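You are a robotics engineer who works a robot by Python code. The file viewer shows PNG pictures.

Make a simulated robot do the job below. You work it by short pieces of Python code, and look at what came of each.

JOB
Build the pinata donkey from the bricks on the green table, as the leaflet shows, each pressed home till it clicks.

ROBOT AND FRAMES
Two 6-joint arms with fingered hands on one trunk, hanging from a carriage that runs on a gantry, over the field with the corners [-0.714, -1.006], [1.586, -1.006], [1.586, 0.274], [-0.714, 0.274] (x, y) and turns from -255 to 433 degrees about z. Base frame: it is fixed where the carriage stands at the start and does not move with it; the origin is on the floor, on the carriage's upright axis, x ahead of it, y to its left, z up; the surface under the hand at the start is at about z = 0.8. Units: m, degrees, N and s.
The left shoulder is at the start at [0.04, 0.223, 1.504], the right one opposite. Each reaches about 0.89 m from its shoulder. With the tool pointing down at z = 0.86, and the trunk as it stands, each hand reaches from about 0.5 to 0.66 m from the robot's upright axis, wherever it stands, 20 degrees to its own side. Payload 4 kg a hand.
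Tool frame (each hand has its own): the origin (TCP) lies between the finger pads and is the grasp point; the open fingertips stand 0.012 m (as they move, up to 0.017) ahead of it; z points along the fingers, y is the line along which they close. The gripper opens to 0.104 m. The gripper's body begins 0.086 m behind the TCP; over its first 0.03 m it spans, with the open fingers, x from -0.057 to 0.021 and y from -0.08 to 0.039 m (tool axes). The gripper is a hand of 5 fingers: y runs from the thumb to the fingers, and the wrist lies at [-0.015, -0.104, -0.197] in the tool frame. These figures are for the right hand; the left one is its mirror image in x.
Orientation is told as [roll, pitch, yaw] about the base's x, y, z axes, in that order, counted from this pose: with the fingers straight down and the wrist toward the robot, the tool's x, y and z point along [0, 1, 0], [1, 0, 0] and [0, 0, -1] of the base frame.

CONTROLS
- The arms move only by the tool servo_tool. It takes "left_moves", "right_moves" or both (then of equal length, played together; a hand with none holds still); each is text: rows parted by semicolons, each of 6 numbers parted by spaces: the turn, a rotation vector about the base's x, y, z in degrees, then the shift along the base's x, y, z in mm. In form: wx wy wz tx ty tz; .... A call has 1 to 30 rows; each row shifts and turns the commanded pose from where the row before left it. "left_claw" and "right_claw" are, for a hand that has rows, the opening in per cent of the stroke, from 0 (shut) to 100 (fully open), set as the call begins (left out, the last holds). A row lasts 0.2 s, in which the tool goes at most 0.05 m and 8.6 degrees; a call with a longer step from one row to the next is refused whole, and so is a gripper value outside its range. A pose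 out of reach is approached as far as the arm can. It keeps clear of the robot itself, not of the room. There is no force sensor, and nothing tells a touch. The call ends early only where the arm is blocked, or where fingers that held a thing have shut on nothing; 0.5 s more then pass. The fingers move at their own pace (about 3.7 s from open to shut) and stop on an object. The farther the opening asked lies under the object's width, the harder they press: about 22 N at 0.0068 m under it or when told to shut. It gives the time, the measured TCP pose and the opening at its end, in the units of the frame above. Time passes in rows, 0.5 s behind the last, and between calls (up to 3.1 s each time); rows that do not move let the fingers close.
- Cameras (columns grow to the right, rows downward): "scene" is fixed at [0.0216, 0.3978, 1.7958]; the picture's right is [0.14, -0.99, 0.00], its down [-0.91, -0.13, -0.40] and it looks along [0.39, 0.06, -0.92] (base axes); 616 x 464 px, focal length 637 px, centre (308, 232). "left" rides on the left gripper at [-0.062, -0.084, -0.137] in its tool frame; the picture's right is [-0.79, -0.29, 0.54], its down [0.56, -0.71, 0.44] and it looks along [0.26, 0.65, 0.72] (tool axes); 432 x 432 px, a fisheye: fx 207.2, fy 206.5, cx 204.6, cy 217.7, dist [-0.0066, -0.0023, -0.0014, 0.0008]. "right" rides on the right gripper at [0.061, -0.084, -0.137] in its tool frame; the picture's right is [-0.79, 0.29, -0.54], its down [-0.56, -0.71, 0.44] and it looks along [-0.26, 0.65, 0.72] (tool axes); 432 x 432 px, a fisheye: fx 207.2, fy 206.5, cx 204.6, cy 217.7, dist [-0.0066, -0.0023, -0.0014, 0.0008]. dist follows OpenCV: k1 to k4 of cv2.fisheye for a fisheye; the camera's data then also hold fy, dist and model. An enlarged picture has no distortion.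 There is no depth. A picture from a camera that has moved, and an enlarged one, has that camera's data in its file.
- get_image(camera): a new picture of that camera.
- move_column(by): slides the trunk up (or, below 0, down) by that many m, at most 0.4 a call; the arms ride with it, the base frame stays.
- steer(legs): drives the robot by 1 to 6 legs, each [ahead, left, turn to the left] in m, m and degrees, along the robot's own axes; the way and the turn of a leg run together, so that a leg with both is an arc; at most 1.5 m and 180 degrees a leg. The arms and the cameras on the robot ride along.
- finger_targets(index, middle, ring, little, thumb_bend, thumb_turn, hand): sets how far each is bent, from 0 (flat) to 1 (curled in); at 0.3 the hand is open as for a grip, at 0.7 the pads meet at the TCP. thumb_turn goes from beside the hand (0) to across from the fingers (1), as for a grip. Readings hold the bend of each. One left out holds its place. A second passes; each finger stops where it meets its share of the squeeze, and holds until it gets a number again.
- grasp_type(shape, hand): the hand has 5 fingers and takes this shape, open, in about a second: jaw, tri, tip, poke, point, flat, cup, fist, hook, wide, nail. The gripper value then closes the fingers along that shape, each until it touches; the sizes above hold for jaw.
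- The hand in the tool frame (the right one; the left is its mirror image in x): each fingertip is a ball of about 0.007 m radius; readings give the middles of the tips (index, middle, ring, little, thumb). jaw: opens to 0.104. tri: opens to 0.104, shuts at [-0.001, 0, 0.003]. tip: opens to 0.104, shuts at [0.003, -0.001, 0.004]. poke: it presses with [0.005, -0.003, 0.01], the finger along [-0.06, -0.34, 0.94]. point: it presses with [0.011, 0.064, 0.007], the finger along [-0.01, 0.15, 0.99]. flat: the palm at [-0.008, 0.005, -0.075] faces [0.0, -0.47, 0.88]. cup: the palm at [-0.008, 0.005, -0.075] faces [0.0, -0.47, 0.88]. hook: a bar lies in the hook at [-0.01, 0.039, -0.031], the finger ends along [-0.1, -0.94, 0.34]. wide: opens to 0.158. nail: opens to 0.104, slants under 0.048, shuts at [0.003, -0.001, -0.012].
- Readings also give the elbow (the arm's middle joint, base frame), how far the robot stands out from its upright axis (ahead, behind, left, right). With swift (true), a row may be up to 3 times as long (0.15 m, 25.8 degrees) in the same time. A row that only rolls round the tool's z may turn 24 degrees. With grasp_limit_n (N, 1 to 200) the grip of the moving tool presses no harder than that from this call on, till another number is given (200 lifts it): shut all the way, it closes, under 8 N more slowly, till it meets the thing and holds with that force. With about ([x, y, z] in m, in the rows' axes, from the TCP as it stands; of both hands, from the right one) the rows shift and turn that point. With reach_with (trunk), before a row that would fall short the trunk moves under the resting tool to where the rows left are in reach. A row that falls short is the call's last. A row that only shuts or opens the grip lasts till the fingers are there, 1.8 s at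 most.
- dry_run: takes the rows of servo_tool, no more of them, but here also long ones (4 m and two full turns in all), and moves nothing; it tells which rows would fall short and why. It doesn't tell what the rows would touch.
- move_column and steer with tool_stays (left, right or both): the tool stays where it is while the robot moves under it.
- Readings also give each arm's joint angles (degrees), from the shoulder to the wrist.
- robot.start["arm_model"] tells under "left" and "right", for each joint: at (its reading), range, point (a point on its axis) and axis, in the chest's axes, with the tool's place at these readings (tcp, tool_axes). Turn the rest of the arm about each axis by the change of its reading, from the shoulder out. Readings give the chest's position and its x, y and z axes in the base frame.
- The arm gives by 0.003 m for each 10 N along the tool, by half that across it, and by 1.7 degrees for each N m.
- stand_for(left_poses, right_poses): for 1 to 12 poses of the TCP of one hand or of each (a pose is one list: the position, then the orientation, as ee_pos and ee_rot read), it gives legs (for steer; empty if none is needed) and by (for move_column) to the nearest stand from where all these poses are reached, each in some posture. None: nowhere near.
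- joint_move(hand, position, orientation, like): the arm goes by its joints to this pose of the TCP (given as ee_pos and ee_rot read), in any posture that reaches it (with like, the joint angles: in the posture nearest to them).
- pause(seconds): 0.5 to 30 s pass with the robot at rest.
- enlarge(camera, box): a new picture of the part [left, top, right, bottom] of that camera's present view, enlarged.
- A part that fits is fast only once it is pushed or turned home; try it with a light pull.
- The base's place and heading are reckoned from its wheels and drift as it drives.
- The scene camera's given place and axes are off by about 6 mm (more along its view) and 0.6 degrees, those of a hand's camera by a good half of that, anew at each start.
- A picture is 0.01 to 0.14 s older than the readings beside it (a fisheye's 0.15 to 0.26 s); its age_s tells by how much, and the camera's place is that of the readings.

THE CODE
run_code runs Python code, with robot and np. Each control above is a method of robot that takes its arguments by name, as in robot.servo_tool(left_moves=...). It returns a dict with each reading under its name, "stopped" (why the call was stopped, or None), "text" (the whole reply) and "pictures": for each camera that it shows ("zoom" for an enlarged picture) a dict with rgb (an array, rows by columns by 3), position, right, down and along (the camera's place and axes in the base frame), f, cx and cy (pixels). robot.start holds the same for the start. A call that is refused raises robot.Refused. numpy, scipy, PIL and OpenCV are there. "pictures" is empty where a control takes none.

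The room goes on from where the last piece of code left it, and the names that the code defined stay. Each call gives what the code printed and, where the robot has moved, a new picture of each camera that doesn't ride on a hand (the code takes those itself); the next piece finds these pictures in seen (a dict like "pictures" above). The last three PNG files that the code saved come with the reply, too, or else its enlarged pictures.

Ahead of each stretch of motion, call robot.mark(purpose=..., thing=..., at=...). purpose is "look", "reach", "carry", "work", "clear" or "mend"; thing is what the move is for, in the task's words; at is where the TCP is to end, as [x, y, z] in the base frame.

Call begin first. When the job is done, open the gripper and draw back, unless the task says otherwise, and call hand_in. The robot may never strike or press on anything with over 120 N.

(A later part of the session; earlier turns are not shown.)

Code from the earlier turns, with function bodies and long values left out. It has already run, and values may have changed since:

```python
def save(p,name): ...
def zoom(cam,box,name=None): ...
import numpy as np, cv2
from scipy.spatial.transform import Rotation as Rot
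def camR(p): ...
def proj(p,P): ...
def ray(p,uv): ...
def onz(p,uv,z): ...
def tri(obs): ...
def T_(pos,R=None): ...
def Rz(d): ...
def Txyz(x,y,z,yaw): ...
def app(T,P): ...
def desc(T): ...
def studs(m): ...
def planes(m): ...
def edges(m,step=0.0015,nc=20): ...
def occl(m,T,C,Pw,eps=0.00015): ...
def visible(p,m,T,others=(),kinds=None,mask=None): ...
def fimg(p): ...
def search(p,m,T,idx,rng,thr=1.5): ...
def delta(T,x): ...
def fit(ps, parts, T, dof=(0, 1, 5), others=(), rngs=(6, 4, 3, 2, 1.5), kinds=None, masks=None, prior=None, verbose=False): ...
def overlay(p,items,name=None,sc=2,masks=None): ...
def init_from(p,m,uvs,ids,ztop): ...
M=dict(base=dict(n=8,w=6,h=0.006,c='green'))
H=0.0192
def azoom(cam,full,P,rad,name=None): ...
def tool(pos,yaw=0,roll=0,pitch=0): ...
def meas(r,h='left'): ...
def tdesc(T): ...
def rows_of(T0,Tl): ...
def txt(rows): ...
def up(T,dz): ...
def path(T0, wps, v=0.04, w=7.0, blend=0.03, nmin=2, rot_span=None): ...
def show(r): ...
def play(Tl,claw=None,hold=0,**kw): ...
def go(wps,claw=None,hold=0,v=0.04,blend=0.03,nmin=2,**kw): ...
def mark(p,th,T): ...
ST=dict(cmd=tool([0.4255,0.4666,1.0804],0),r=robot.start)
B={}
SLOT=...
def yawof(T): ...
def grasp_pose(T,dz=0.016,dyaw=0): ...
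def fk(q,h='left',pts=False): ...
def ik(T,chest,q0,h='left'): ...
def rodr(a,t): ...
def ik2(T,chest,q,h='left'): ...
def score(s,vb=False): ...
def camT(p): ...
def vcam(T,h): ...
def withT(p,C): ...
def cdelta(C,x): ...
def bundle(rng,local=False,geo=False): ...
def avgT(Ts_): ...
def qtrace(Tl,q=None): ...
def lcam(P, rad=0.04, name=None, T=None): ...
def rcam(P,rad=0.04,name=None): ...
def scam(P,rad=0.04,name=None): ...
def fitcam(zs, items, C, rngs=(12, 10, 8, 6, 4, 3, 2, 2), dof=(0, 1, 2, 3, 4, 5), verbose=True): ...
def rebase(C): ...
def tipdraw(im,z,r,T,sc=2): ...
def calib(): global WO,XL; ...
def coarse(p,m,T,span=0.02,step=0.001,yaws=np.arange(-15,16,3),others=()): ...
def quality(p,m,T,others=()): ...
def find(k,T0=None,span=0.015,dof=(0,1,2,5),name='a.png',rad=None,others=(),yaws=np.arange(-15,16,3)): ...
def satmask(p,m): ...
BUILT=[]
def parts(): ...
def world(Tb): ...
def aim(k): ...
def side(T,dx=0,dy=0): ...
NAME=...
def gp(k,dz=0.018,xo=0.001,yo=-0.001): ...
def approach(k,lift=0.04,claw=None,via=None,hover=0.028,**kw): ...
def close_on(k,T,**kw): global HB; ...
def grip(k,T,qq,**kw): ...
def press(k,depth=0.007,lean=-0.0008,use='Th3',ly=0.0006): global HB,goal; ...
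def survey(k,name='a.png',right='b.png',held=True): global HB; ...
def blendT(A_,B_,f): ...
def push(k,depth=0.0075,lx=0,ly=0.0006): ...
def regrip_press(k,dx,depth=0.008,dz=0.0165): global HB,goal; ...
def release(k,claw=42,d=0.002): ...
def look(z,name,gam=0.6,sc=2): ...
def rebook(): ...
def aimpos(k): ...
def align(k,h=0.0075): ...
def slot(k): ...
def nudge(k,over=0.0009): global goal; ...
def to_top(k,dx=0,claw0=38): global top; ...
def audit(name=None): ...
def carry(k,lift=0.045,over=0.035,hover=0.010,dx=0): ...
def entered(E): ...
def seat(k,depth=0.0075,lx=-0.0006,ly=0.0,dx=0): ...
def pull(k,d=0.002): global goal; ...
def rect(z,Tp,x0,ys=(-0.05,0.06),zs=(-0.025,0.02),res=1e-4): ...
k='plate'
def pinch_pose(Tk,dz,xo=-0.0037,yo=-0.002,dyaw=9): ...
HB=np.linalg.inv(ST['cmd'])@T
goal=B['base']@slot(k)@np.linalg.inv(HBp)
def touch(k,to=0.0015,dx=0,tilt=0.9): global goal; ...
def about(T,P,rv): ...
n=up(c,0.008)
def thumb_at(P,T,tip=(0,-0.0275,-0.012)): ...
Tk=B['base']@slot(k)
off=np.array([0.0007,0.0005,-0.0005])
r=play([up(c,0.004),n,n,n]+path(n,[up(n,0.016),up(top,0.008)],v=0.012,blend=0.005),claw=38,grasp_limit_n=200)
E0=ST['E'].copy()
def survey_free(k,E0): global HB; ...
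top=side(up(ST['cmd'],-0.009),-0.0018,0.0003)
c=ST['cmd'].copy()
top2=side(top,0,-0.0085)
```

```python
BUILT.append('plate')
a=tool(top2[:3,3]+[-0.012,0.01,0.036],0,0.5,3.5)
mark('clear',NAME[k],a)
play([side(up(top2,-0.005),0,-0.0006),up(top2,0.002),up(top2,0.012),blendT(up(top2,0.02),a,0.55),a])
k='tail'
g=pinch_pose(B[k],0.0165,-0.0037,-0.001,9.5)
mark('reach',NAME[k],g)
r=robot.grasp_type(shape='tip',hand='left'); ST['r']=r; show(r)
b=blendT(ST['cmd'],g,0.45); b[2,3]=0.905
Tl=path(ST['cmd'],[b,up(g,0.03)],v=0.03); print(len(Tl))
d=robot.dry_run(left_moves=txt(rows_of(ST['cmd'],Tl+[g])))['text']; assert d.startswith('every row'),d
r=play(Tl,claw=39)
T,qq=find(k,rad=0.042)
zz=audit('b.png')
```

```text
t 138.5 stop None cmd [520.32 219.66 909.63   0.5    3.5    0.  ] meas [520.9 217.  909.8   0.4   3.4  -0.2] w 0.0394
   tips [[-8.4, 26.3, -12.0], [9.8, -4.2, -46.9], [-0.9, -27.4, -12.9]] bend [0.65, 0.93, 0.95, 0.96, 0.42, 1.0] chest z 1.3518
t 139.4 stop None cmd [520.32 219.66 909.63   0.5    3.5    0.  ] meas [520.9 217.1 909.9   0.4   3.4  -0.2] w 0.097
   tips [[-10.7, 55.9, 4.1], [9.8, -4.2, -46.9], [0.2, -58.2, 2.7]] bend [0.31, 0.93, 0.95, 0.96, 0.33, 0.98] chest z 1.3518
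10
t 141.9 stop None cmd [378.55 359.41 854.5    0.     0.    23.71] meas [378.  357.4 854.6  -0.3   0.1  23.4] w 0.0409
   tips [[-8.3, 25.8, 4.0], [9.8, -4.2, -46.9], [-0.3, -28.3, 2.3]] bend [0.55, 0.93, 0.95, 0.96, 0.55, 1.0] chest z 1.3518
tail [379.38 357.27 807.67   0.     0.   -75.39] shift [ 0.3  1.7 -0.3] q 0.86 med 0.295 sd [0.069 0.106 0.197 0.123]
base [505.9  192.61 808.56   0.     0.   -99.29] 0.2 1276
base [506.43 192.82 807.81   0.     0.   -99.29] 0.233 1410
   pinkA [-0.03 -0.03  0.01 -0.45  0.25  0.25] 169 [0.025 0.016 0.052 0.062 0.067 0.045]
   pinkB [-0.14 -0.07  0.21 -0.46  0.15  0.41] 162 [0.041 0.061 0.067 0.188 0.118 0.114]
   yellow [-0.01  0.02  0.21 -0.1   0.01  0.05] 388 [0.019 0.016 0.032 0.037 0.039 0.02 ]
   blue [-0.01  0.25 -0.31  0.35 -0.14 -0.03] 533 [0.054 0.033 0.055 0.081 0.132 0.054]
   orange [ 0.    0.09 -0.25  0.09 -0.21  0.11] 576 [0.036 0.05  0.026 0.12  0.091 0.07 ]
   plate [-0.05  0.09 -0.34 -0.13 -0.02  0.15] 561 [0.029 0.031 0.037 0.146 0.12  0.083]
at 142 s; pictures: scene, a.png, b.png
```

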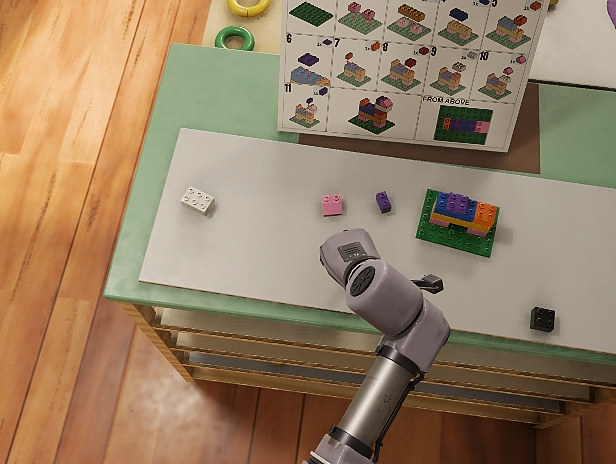

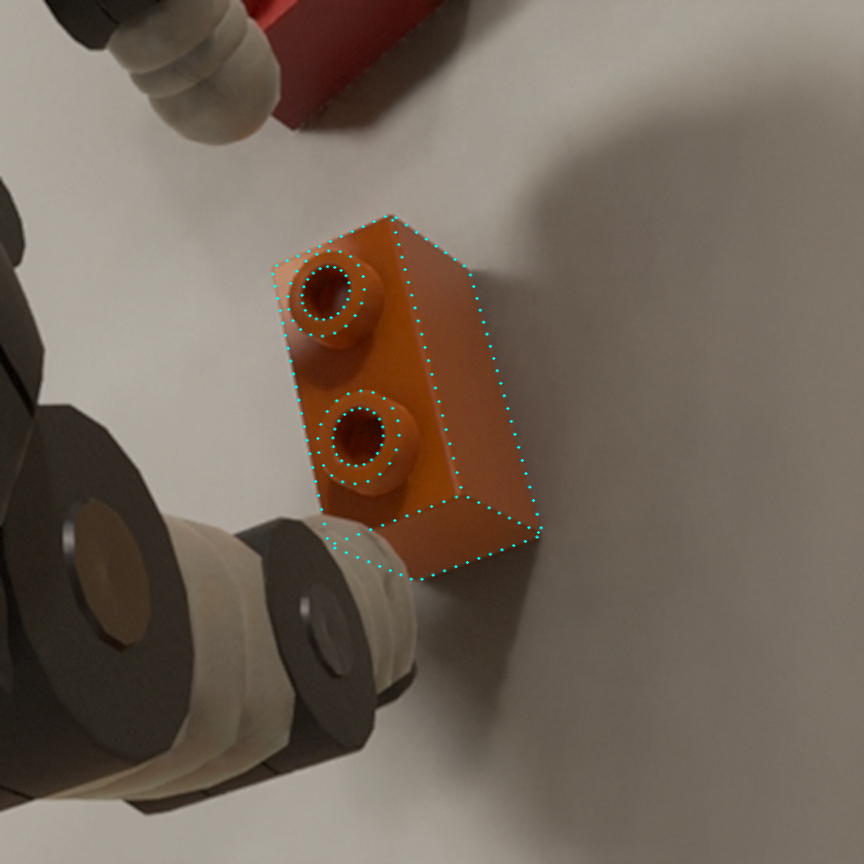

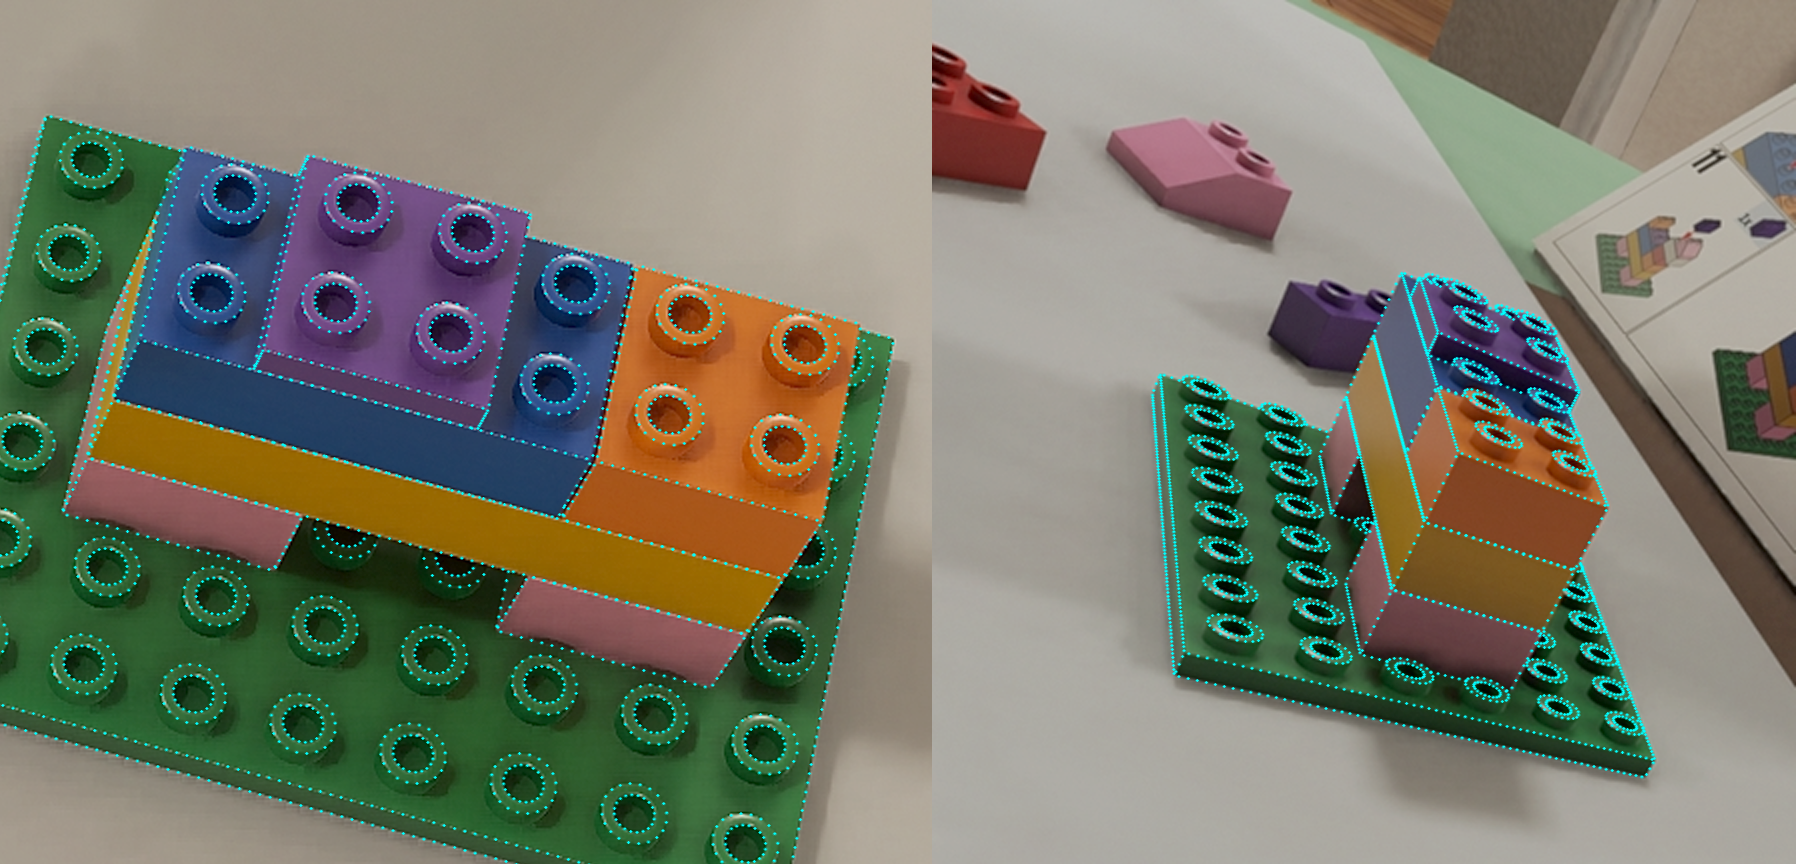

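```python
def slot(k): c,lv=SLOT[k]; return T_([(c-3.5)*0.016,0.0001,M['base']['h']+lv*H+0.00008])
def pinch(k,T,dz=0.0165):
    global HB
    T=T.copy(); T[:3,3]=0.6*T[:3,3]+0.4*B[k][:3,3]+[0,0,-0.0008]; B[k]=T
    g=pinch_pose(T,dz,-0.0037,-0.001,9.5); mark('reach',NAME[k],g)
    go(g,v=0.012)
    T,qq=find(k,span=0.006,rad=0.04); print('in tool',desc(np.linalg.inv(ST['cmd'])@T))
    assert qq>0.5 and np.linalg.norm(T[:3,3]-B[k][:3,3])<0.004
    B[k]=T; g=pinch_pose(T,dz,-0.0037,-0.0015,9.5); g[:3,:3]=ST['cmd'][:3,:3]
    if np.linalg.norm(g[:3,3]-ST['cmd'][:3,3])>0.001: play([g],claw=0,hold=6,grasp_limit_n=16)
    else: play([],claw=0,hold=1,grasp_limit_n=16)
    T,qq=find(k,T,span=0.005,dof=range(6),name='c.png',rad=0.04)
    HB=np.linalg.inv(ST['cmd'])@T; print('in hand',desc(HB)); return qq
qq=pinch(k,T)
```

```text
t 143.1 stop None cmd [378.68 360.4  823.5    0.     0.    24.11] meas [377.8 359.1 823.9  -0.2   0.2  23.8] w 0.0409
   tips [[-8.3, 25.8, 4.0], [9.8, -4.2, -46.9], [-0.3, -28.3, 2.3]] bend [0.55, 0.93, 0.95, 0.96, 0.55, 1.0] chest z 1.3518
tail [380.07 355.65 805.19   0.     0.   -75.55] shift [ 0.8 -1.  -1.8] q 0.88 med 0.245 sd [0.047 0.076 0.115 0.069]
in tool [  -4.9    -0.66   18.31 -180.      0.   -170.34]
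t 145.0 stop None cmd [379.94 359.64 821.69   0.     0.    24.11] meas [377.7 357.4 820.9  -0.2   0.3  23.8] w 0.0268
   tips [[-7.2, 18.3, 3.7], [9.9, -3.3, -56.3], [1.8, -20.0, 1.4]] bend [0.61, 0.99, 1.0, 1.0, 0.6, 1.0] chest z 1.3518
tail [380.25 357.26 807.65  -0.87   0.99 -80.3 ] shift [0.2 1.6 2.5] q 0.77 med 0.194 sd [0.082 0.078 0.127 0.075 0.111 0.073]
in hand [  -2.31   -0.69   14.04  179.13   -0.99 -165.59]
at 145 s; pictures: scene, a.png, c.png
```

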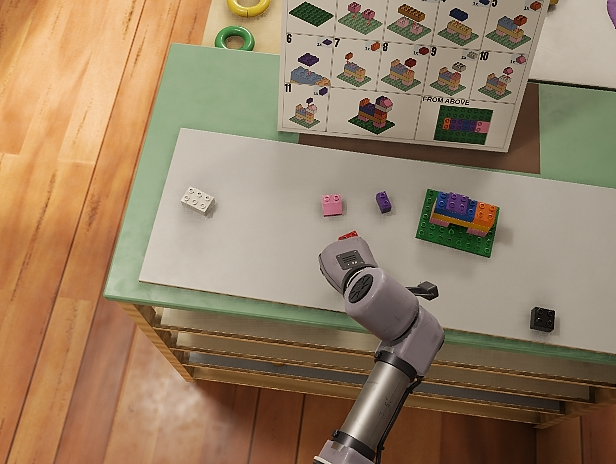

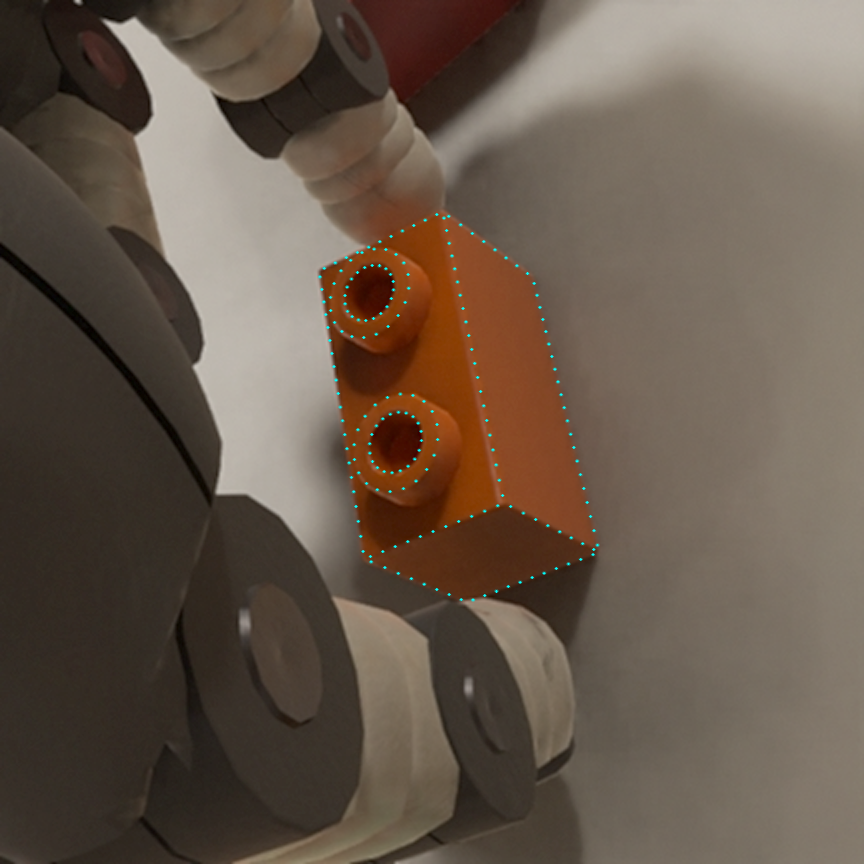

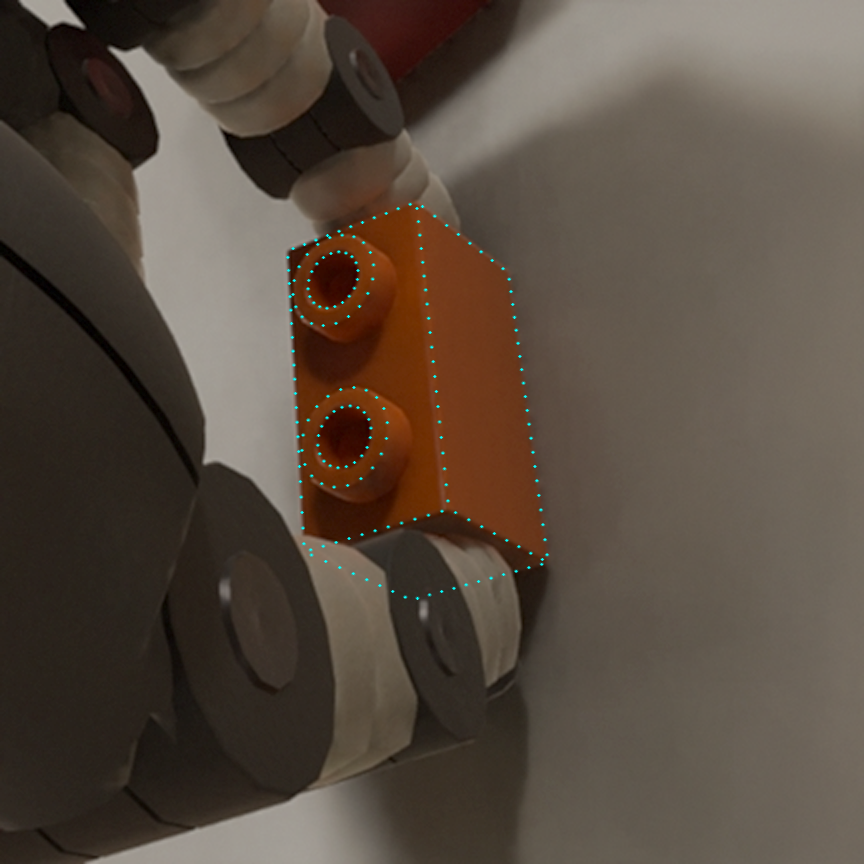

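```python
Tl=carry(k,lift=0.055,over=0.028,hover=0.009,dx=-0.002)
play(Tl); E=survey(k)
```

```text
last rows, brick in slot frame [[-70.0, -102.0, 3.0], [-49.0, -69.0, 11.0], [-28.0, -37.0, 19.0], [-10.0, -10.0, 26.0], [-3.0, 0.0, 16.0], [-2.0, -0.0, 9.0]]
t 147.3 stop None cmd [513.35 236.55 894.88  -1.17  -0.6    5.12] meas [513.2 234.2 896.7  -1.   -0.5   5.1] w 0.0268
   tips [[-7.2, 18.3, 3.7], [10.5, -2.5, -58.6], [-0.3, -20.1, 3.0]] bend [0.61, 1.0, 1.0, 1.0, 0.6, 1.0] chest z 1.3518
L base [506.29 193.82 807.61   0.05  -0.09 -99.34] 0.258 R base [506.19 192.02 808.15  -0.13  -0.1  -99.27] 0.294 
hand [  -3.65   -1.17   13.67  179.48   -0.55 -169.03] 
err L [ 0.96 -0.15 10.03  0.22 -0.33  3.5 ] 0.249 182 
err L+R [ 0.87 -0.03  9.84  0.24 -0.4   3.49] 0.353
at 147 s; pictures: scene, a.png, b.png
```

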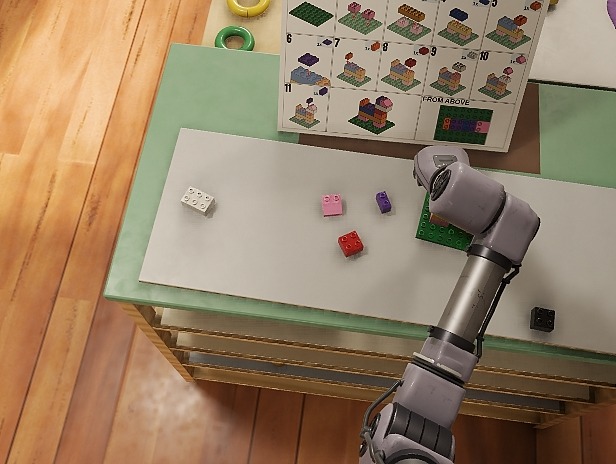

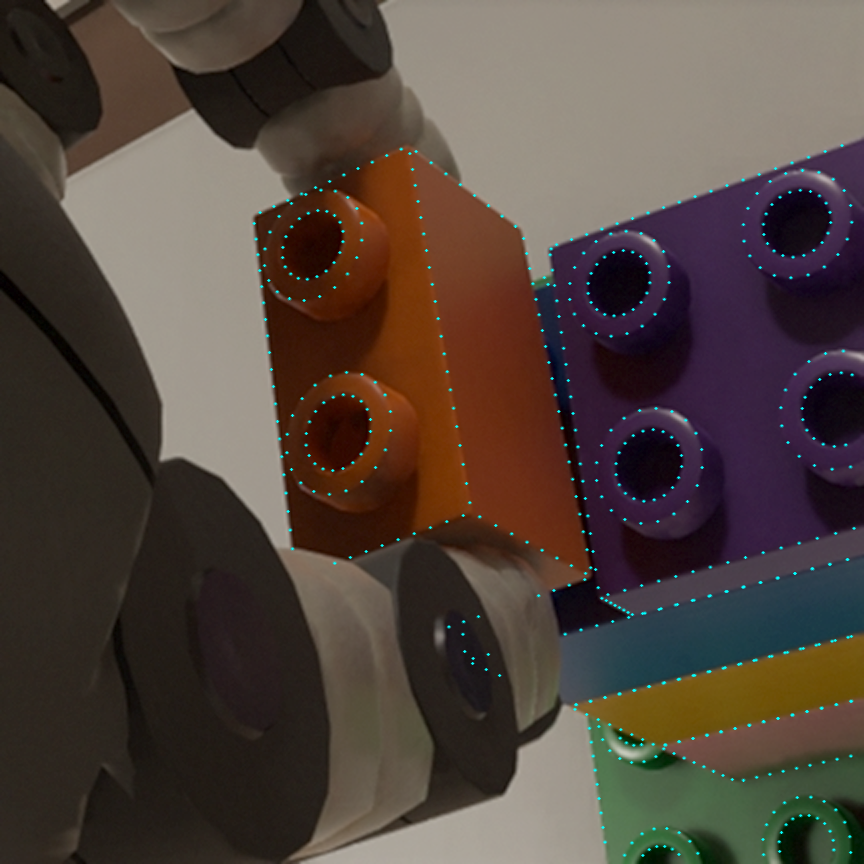

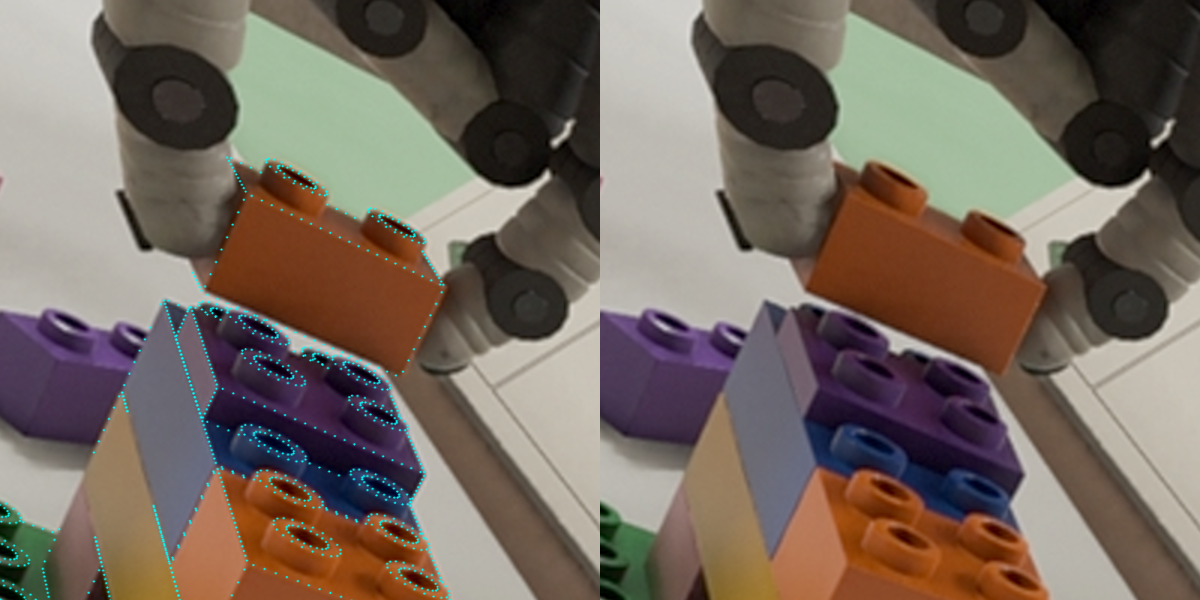

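```python
def touch(k,to=0.0015,dx=0,tilt=0.9,way=None):
    global goal
    e=desc(ST['E']); keep=Rot.from_euler('xyz',[e[3] if abs(e[3])<tilt else 0,e[4] if abs(e[4])<tilt else 0,e[5] if abs(e[5])<0.45 else 0],degrees=True).as_matrix()
    goal=ST['Tb']@slot(k)@T_([dx,0,0],keep)@np.linalg.inv(HB); h=e[2]/1000
    mark('work','press home: '+NAME[k],goal)
    if way: Tl=[side(up(goal,z_),x_) for x_,z_ in way]
    else:
        Tl=[blendT(ST['cmd'],up(goal,min(h,0.008)),0.55)] if np.hypot(e[0],e[1])>2 else []
        Tl+=[up(goal,d) for d in [min(h,0.0078),min(h,0.006),0.0042,0.0027,to]]
    play(Tl); return survey(k)
E=touch(k,way=[(-0.0008,0.0085),(-0.0008,0.0068),(-0.0008,0.0053),(0,0.0048),(0,0.0033),(0,0.0018)])
for i in range(2):
    if not entered(E) and np.hypot(E[0,3],E[1,3])<0.002 and E[2,3]<0.005: E=nudge(k)
if entered(E): E=push(k,0.0045,0,0)
```

```text
t 148.7 stop None cmd [513.77 237.34 886.83  -1.18  -0.6    1.63] meas [513.8 235.1 889.3  -1.1  -0.3   1.5] w 0.0268
   tips [[-7.2, 18.3, 3.7], [10.5, -2.5, -58.6], [-0.3, -20.1, 3.0]] bend [0.61, 1.0, 1.0, 1.0, 0.6, 1.0] chest z 1.3519
L base [506.15 192.56 805.38  -0.09  -0.14 -99.18] 0.283 R base [505.89 192.2  808.    -0.13  -0.1  -99.26] 0.282 
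hand [  -3.65   -1.05   13.75  179.51   -0.03 -169.  ] 
err L [-1.08 -0.19  4.31  0.36 -0.76 -0.18] 0.263 181 
err L+R [-1.23  0.01  3.99  0.41 -0.87 -0.2 ] 0.337
t 149.9 stop None cmd [513.56 236.13 886.83  -1.18  -0.6    1.63] meas [512.1 234.3 888.9  -1.1  -0.4   1.5] w 0.0268
   tips [[-7.2, 18.3, 3.7], [10.5, -2.5, -58.6], [-0.4, -20.8, 2.3]] bend [0.61, 1.0, 1.0, 1.0, 0.6, 1.0] chest z 1.3518
L base [506.15 192.63 806.25  -0.09  -0.17 -99.02] 0.292 R base [505.68 192.11 807.97  -0.14  -0.1  -99.06] 0.288 
hand [  -3.33   -1.02   13.77  179.53   -1.8  -169.11] 
err L [ 0.58 -0.8   4.23 -0.16  0.44  0.08] 0.226 160 
err L+R [-0.22  0.1   3.11  0.43  0.93 -0.22] 0.357
t 150.8 stop None cmd [513.56 236.13 880.53  -1.18  -0.6    1.63] meas [512.1 235.1 884.   -1.3  -0.3   1.5] w 0.0269
   tips [[-7.2, 18.3, 3.7], [10.5, -2.5, -58.6], [-0.4, -20.8, 2.3]] bend [0.61, 1.0, 1.0, 1.0, 0.59, 1.0] chest z 1.3519
L base [505.75 192.5  803.64  -0.1   -0.13 -99.  ] 0.269 R base [505.8  192.51 807.91  -0.14  -0.1  -99.05] 0.297 
hand [  -3.54   -1.41   13.27  179.14   -1.18 -169.3 ] 
err L [ 0.53 -0.65  0.92 -0.43 -0.18  0.17] 0.226 155 
err L+R [-0.2   0.13 -0.1   0.04  0.26 -0.06] 0.315
at 151 s; pictures: scene, a.png, b.png
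```

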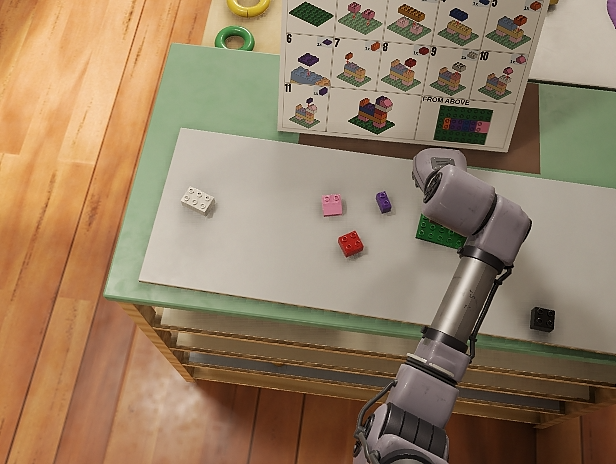

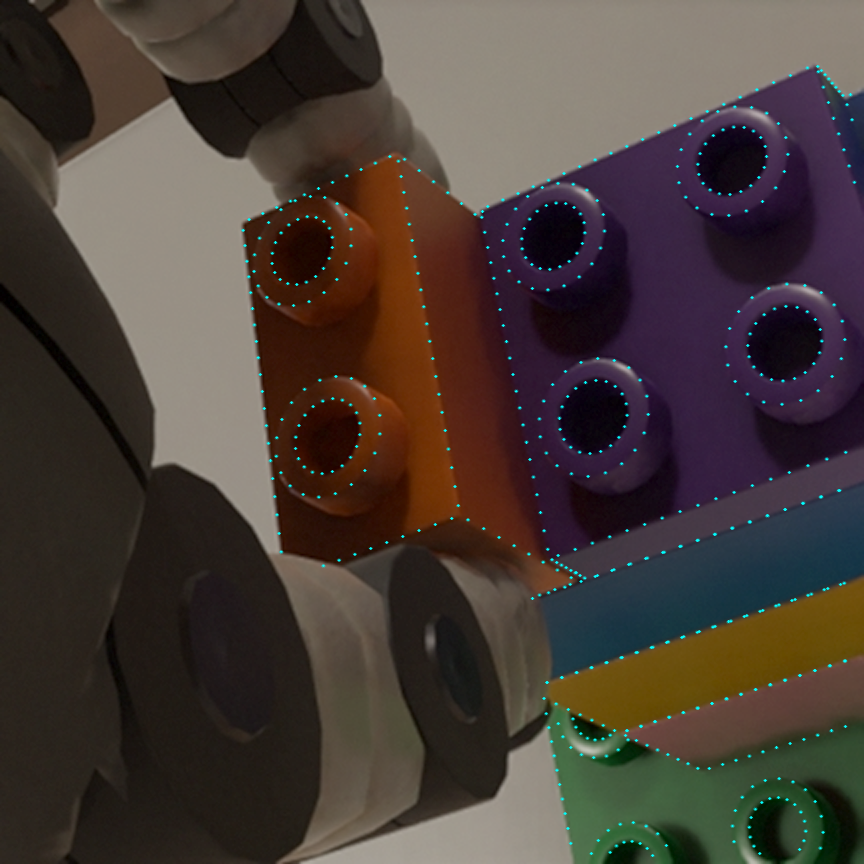

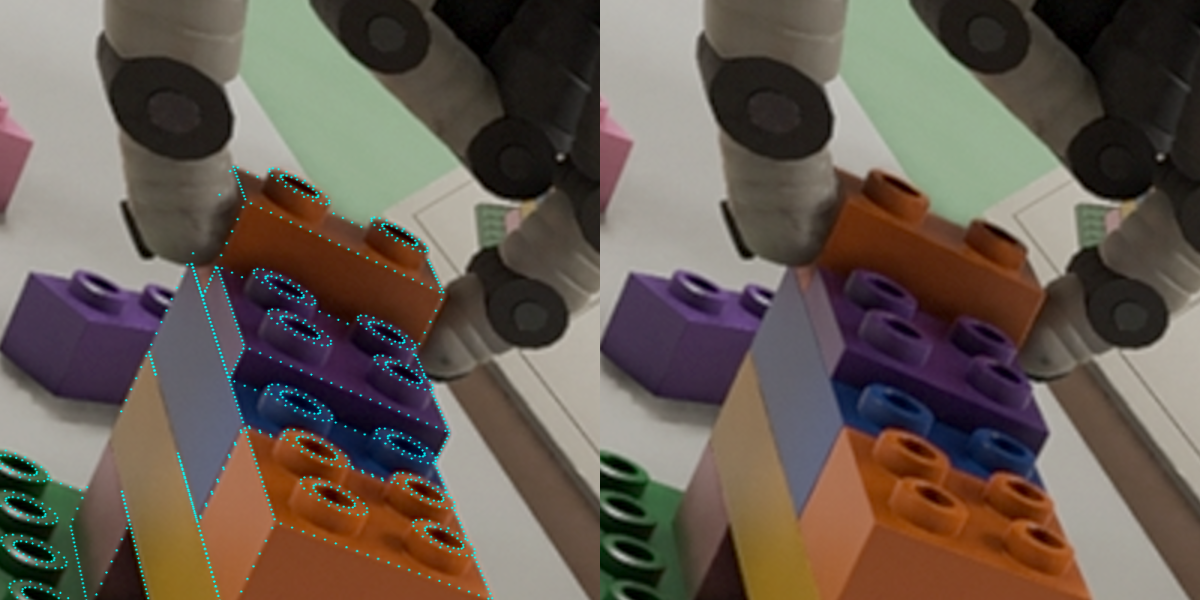

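```python
E=pull(k)
assert abs(E[2,3])<0.0006
E=release(k,claw=40); rebook()
a=up(ST['cmd'],0.032); a[:2,3]+=[-0.006,0.012]; mark('clear',NAME[k],a)
go([up(ST['cmd'],0.024),a],v=0.02,blend=0.006)
k='red'; mark('reach',NAME[k],gp(k))
r=robot.grasp_type(shape='tri',hand='left'); ST['r']=r
g=gp(k,0.0175); b=blendT(ST['cmd'],g,0.45); b[2,3]=0.905
Tl=path(ST['cmd'],[b,up(g,0.028)],v=0.025); print(len(Tl))
d=robot.dry_run(left_moves=txt(rows_of(ST['cmd'],Tl+[g])))['text']; assert d.startswith('every row'),d
r=play(Tl,claw=42,grasp_limit_n=200)
T,qq=find(k)
zz=audit('b.png')
print('neighbours in tool frame',{j:(app(np.linalg.inv(g),B[j][:3,3])*1000).round(0) for j in('slope','ear')})
```

```text
t 151.7 stop None cmd [513.85 236.09 887.3   -1.18  -0.6    1.63] meas [512.  234.  887.4  -1.1  -0.3   1.5] w 0.0268
   tips [[-7.2, 18.3, 3.7], [10.5, -2.5, -58.6], [-0.4, -20.8, 2.3]] bend [0.61, 1.0, 1.0, 1.0, 0.59, 1.0] chest z 1.3517
L base [506.84 192.84 809.58   0.45   0.26 -98.87] 0.291 R base [505.66 192.57 808.9    0.33   0.28 -98.92] 0.286 
hand [  -3.4    -1.31   13.93  179.6    -1.84 -169.34] 
err L [ 0.5  -0.64  0.86 -0.59 -0.01  0.19] 0.245 158 
err L+R [-0.26  0.19 -0.21 -0.05  0.54 -0.15] 0.325
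t 153.0 stop None cmd [513.85 236.09 885.    -1.18  -0.6    1.63] meas [512.1 234.  885.8  -1.1  -0.4   1.5] w 0.0421
   tips [[-7.7, 26.1, 4.4], [10.3, -4.4, -50.6], [0.2, -29.6, 2.1]] bend [0.55, 0.95, 0.97, 0.98, 0.55, 1.0] chest z 1.3518
L base [506.44 192.98 807.3   -0.08  -0.15 -98.95] 0.287 R base [505.81 192.93 807.86  -0.15  -0.09 -98.99] 0.29 
hand [  -3.4    -1.31   13.93  179.6    -1.84 -169.34] 
err L [ 0.04  0.02  0.22  0.16  0.35 -0.25] 0.228 177 
err L+R [-0.21  0.16 -0.14  0.02  0.52 -0.12] 0.289
rebook [-0.6319 -0.0443  0.696 ]
t 154.1 stop None cmd [507.22 248.04 917.69  -1.18  -0.6    1.63] meas [507.7 245.6 917.6  -1.4  -0.6   1.6] w 0.0429
   tips [[-7.7, 26.1, 4.4], [10.1, -2.9, -48.3], [0.2, -29.6, 2.1]] bend [0.55, 0.93, 0.95, 0.96, 0.54, 1.0] chest z 1.3518
9
t 157.5 stop None cmd [440.95 370.59 853.5    0.     0.    32.03] meas [440.1 369.1 851.4  -0.2   0.3  31.6] w 0.044
   tips [[-7.9, 29.1, 4.7], [10.0, 29.2, 3.9], [0.0, -29.3, 3.5]] bend [0.53, 0.53, 0.95, 0.96, 0.53, 1.0] chest z 1.3518
red [438.07 371.9  805.9    0.     0.   -57.36] shift [-1.5  1.  -2.1] q 0.79 med 0.349 sd [0.035 0.078 0.136 0.068]
base [505.62 193.17 808.71   0.     0.   -99.02] 0.215 1072
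base [506.26 192.69 807.78   0.     0.   -99.01] 0.237 1402
   pinkA [-0.03 -0.01  0.01 -0.43  0.27  0.25] 157 [0.025 0.015 0.053 0.058 0.078 0.041]
   pinkB [-0.14 -0.06  0.27 -0.4   0.19  0.36] 163 [0.049 0.064 0.075 0.205 0.129 0.125]
   yellow [-0.   -0.01  0.32 -0.2  -0.01  0.06] 387 [0.022 0.019 0.036 0.041 0.049 0.023]
   blue [-0.    0.32 -0.05  0.52 -0.13 -0.04] 441 [0.039 0.034 0.059 0.094 0.095 0.056]
   orange [ 0.01 -0.05 -0.02 -0.28 -0.25  0.11] 577 [0.038 0.05  0.029 0.12  0.096 0.084]
   plate [-0.1   0.09 -0.1  -0.28  0.2   0.1 ] 544 [0.029 0.032 0.034 0.148 0.123 0.099]
   tail [-0.1   0.19 -0.19 -0.27  0.08 -0.03] 363 [0.064 0.033 0.043 0.106 0.155 0.103]
neighbours in tool frame {'slope': array([-2., 77., 17.]), 'ear': array([-85.,  45.,  17.])}
at 158 s; pictures: scene, a.png, b.png
```

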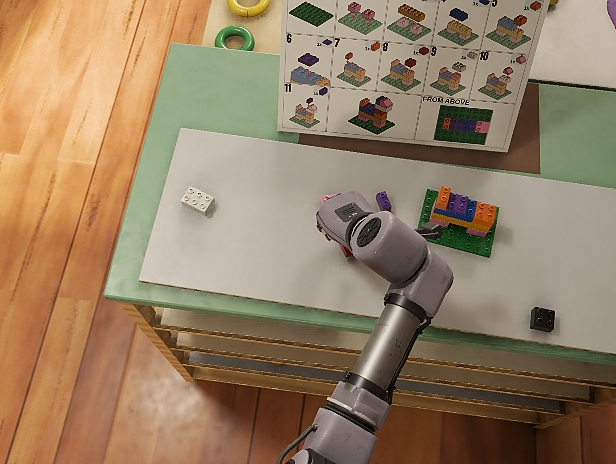

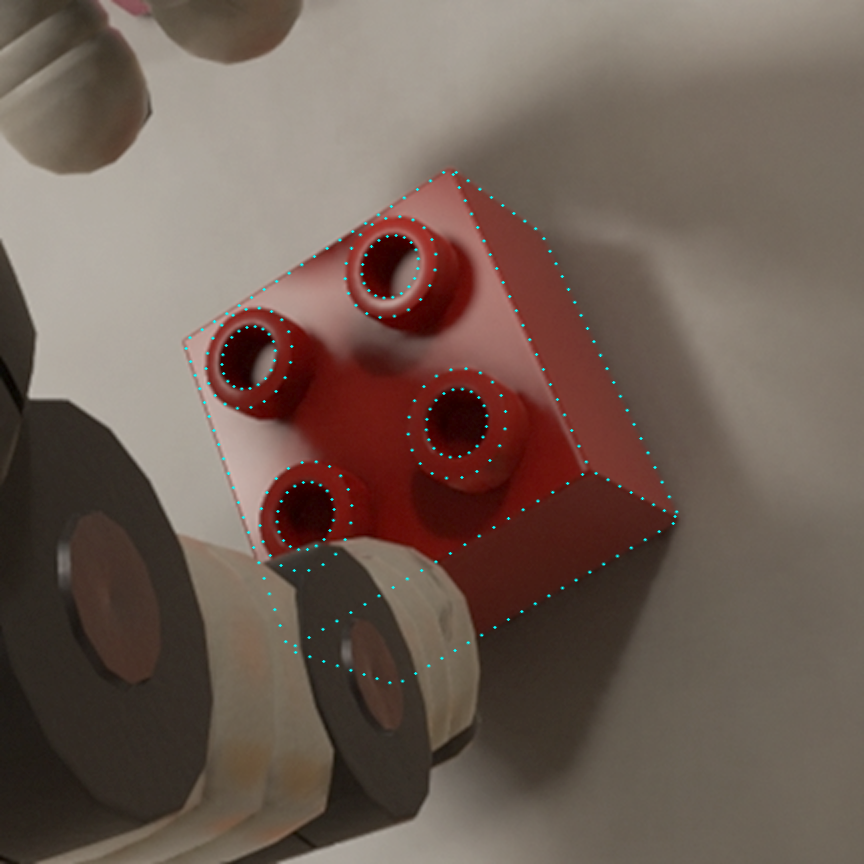

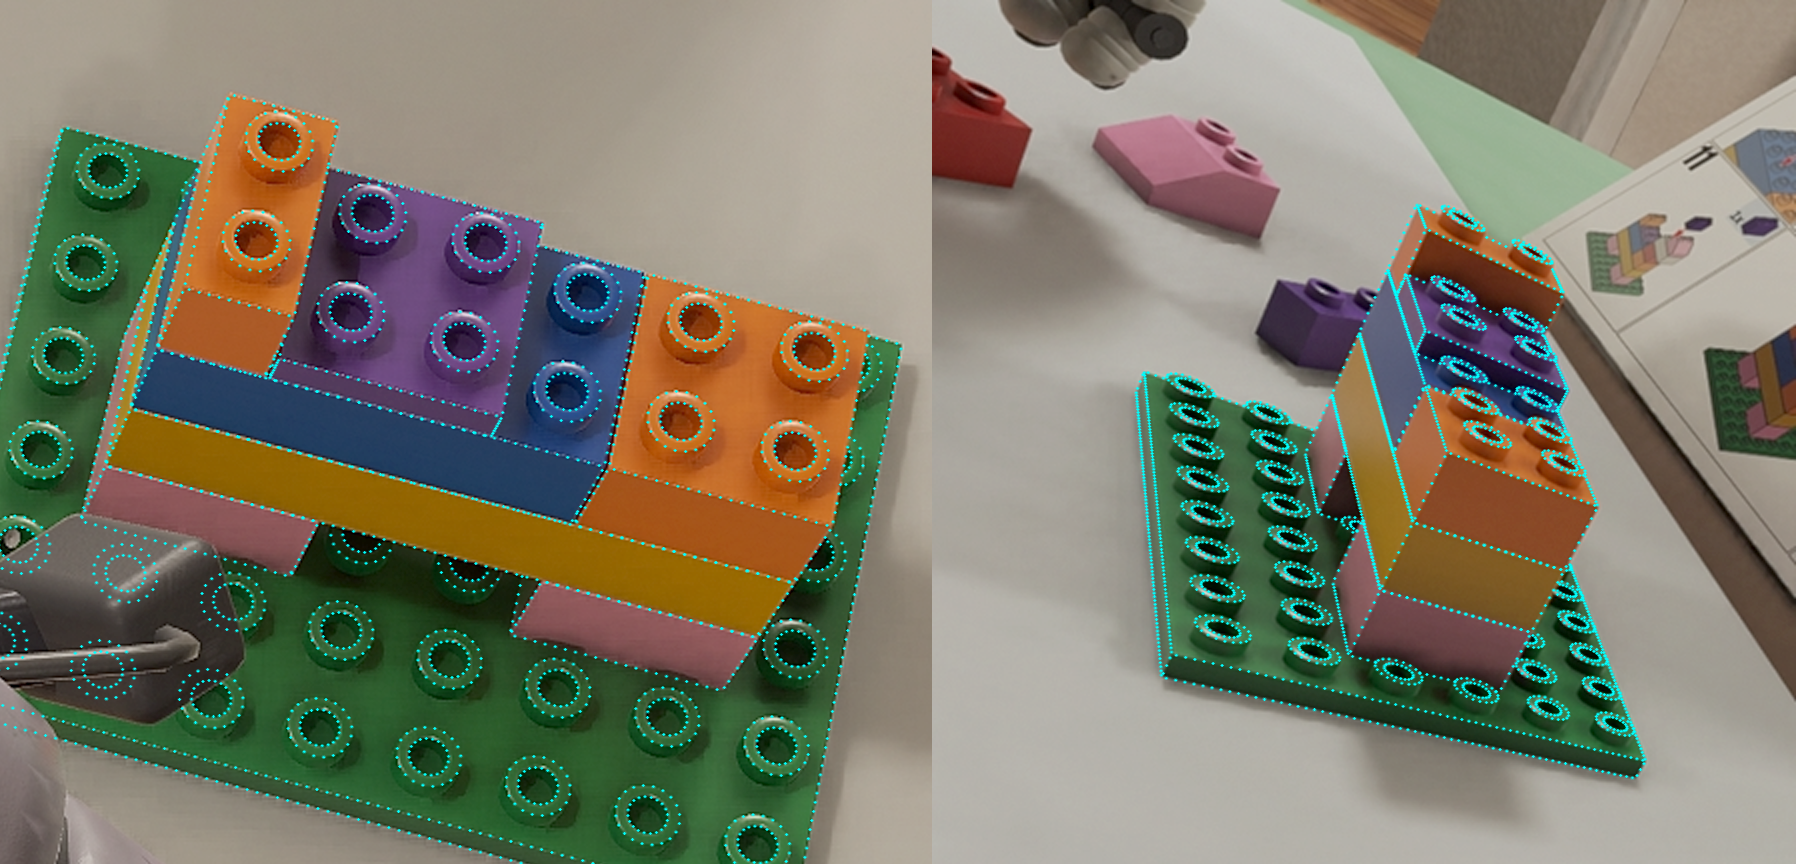

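```python
def grip(k,T,qq,**kw):
    assert qq>0.5 and np.linalg.norm(T[:3,3]-B[k][:3,3])<0.006,'brick not where expected'
    T=T.copy(); T[:3,3]=0.6*T[:3,3]+0.4*B[k][:3,3]+[0,0,-0.001]
    B[k]=T; g=gp(k,**kw); mark('reach',NAME[k],g)
    go(g,v=0.012)
    T,qq=find(k,span=0.006)
    assert qq>0.45 and np.linalg.norm(T[:3,3]-B[k][:3,3])<0.004,'brick not between fingers'
    return close_on(k,T,**kw)
qq=grip(k,T,qq,xo=0.0005,dz=0.018)
assert qq>0.5 and ST['r']['left_gripper_width']>0.02
Tl=carry(k,lift=0.09,over=0.05,hover=0.009)
play(Tl); E=survey(k)
```

```text
t 158.9 stop None cmd [439.78 371.62 823.74   0.     0.    32.64] meas [440.1 370.3 822.9   0.    0.2  32.6] w 0.0444
   tips [[-7.9, 29.1, 4.7], [10.0, 29.2, 3.9], [0.0, -29.3, 3.5]] bend [0.53, 0.53, 0.95, 0.96, 0.53, 1.0] chest z 1.3518
red [437.84 369.72 809.08   0.     0.   -57.5 ] shift [-0.8 -1.8  3.3] q 0.8 med 0.223 sd [0.021 0.044 0.063 0.043]
t 160.7 stop None cmd [438.95 369.84 827.08   0.     0.    32.64] meas [439.3 368.3 824.6  -0.1   0.2  32.7] w 0.0243
   tips [[-7.2, 19.3, 4.5], [10.1, 19.5, 4.0], [-0.2, -20.4, 2.9]] bend [0.6, 0.6, 1.0, 1.0, 0.59, 1.0] chest z 1.3518
red [437.61 369.34 810.2   -0.62   0.31 -56.49] shift [-0.2 -0.4  1.1] q 0.75 med 0.239 sd [0.035 0.053 0.072 0.057 0.064 0.05 ]
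in hand [  0.3   -1.4   16.88 179.38  -0.31 179.12]
last rows, brick in slot frame [[-81.0, -40.0, 41.0], [-52.0, -25.0, 44.0], [-22.0, -11.0, 48.0], [-1.0, -0.0, 36.0], [0.0, -0.0, 16.0], [0.0, -0.0, 9.0]]
t 164.3 stop None cmd [502.2  160.98 897.78  -0.3   -0.63  -9.9 ] meas [502.2 160.1 897.9  -0.3  -0.3 -10. ] w 0.024
   tips [[-7.2, 19.3, 4.5], [9.6, 18.8, 4.3], [-1.3, -20.4, 3.8]] bend [0.6, 0.61, 1.0, 1.0, 0.59, 1.0] chest z 1.3518
L base [505.42 193.29 808.92  -0.08  -0.1  -99.01] 0.293 R base [505.71 192.69 808.    -0.1   -0.11 -99.04] 0.27 
hand [ -0.49  -1.63  16.67 179.6   -0.29 177.14] 
err L [1.13 0.02 8.41 0.17 0.15 2.01] 0.215 237 
err L+R [1.1  0.23 8.23 0.3  0.06 1.96] 0.334
at 164 s; pictures: scene, c.png, a.png, b.png
```

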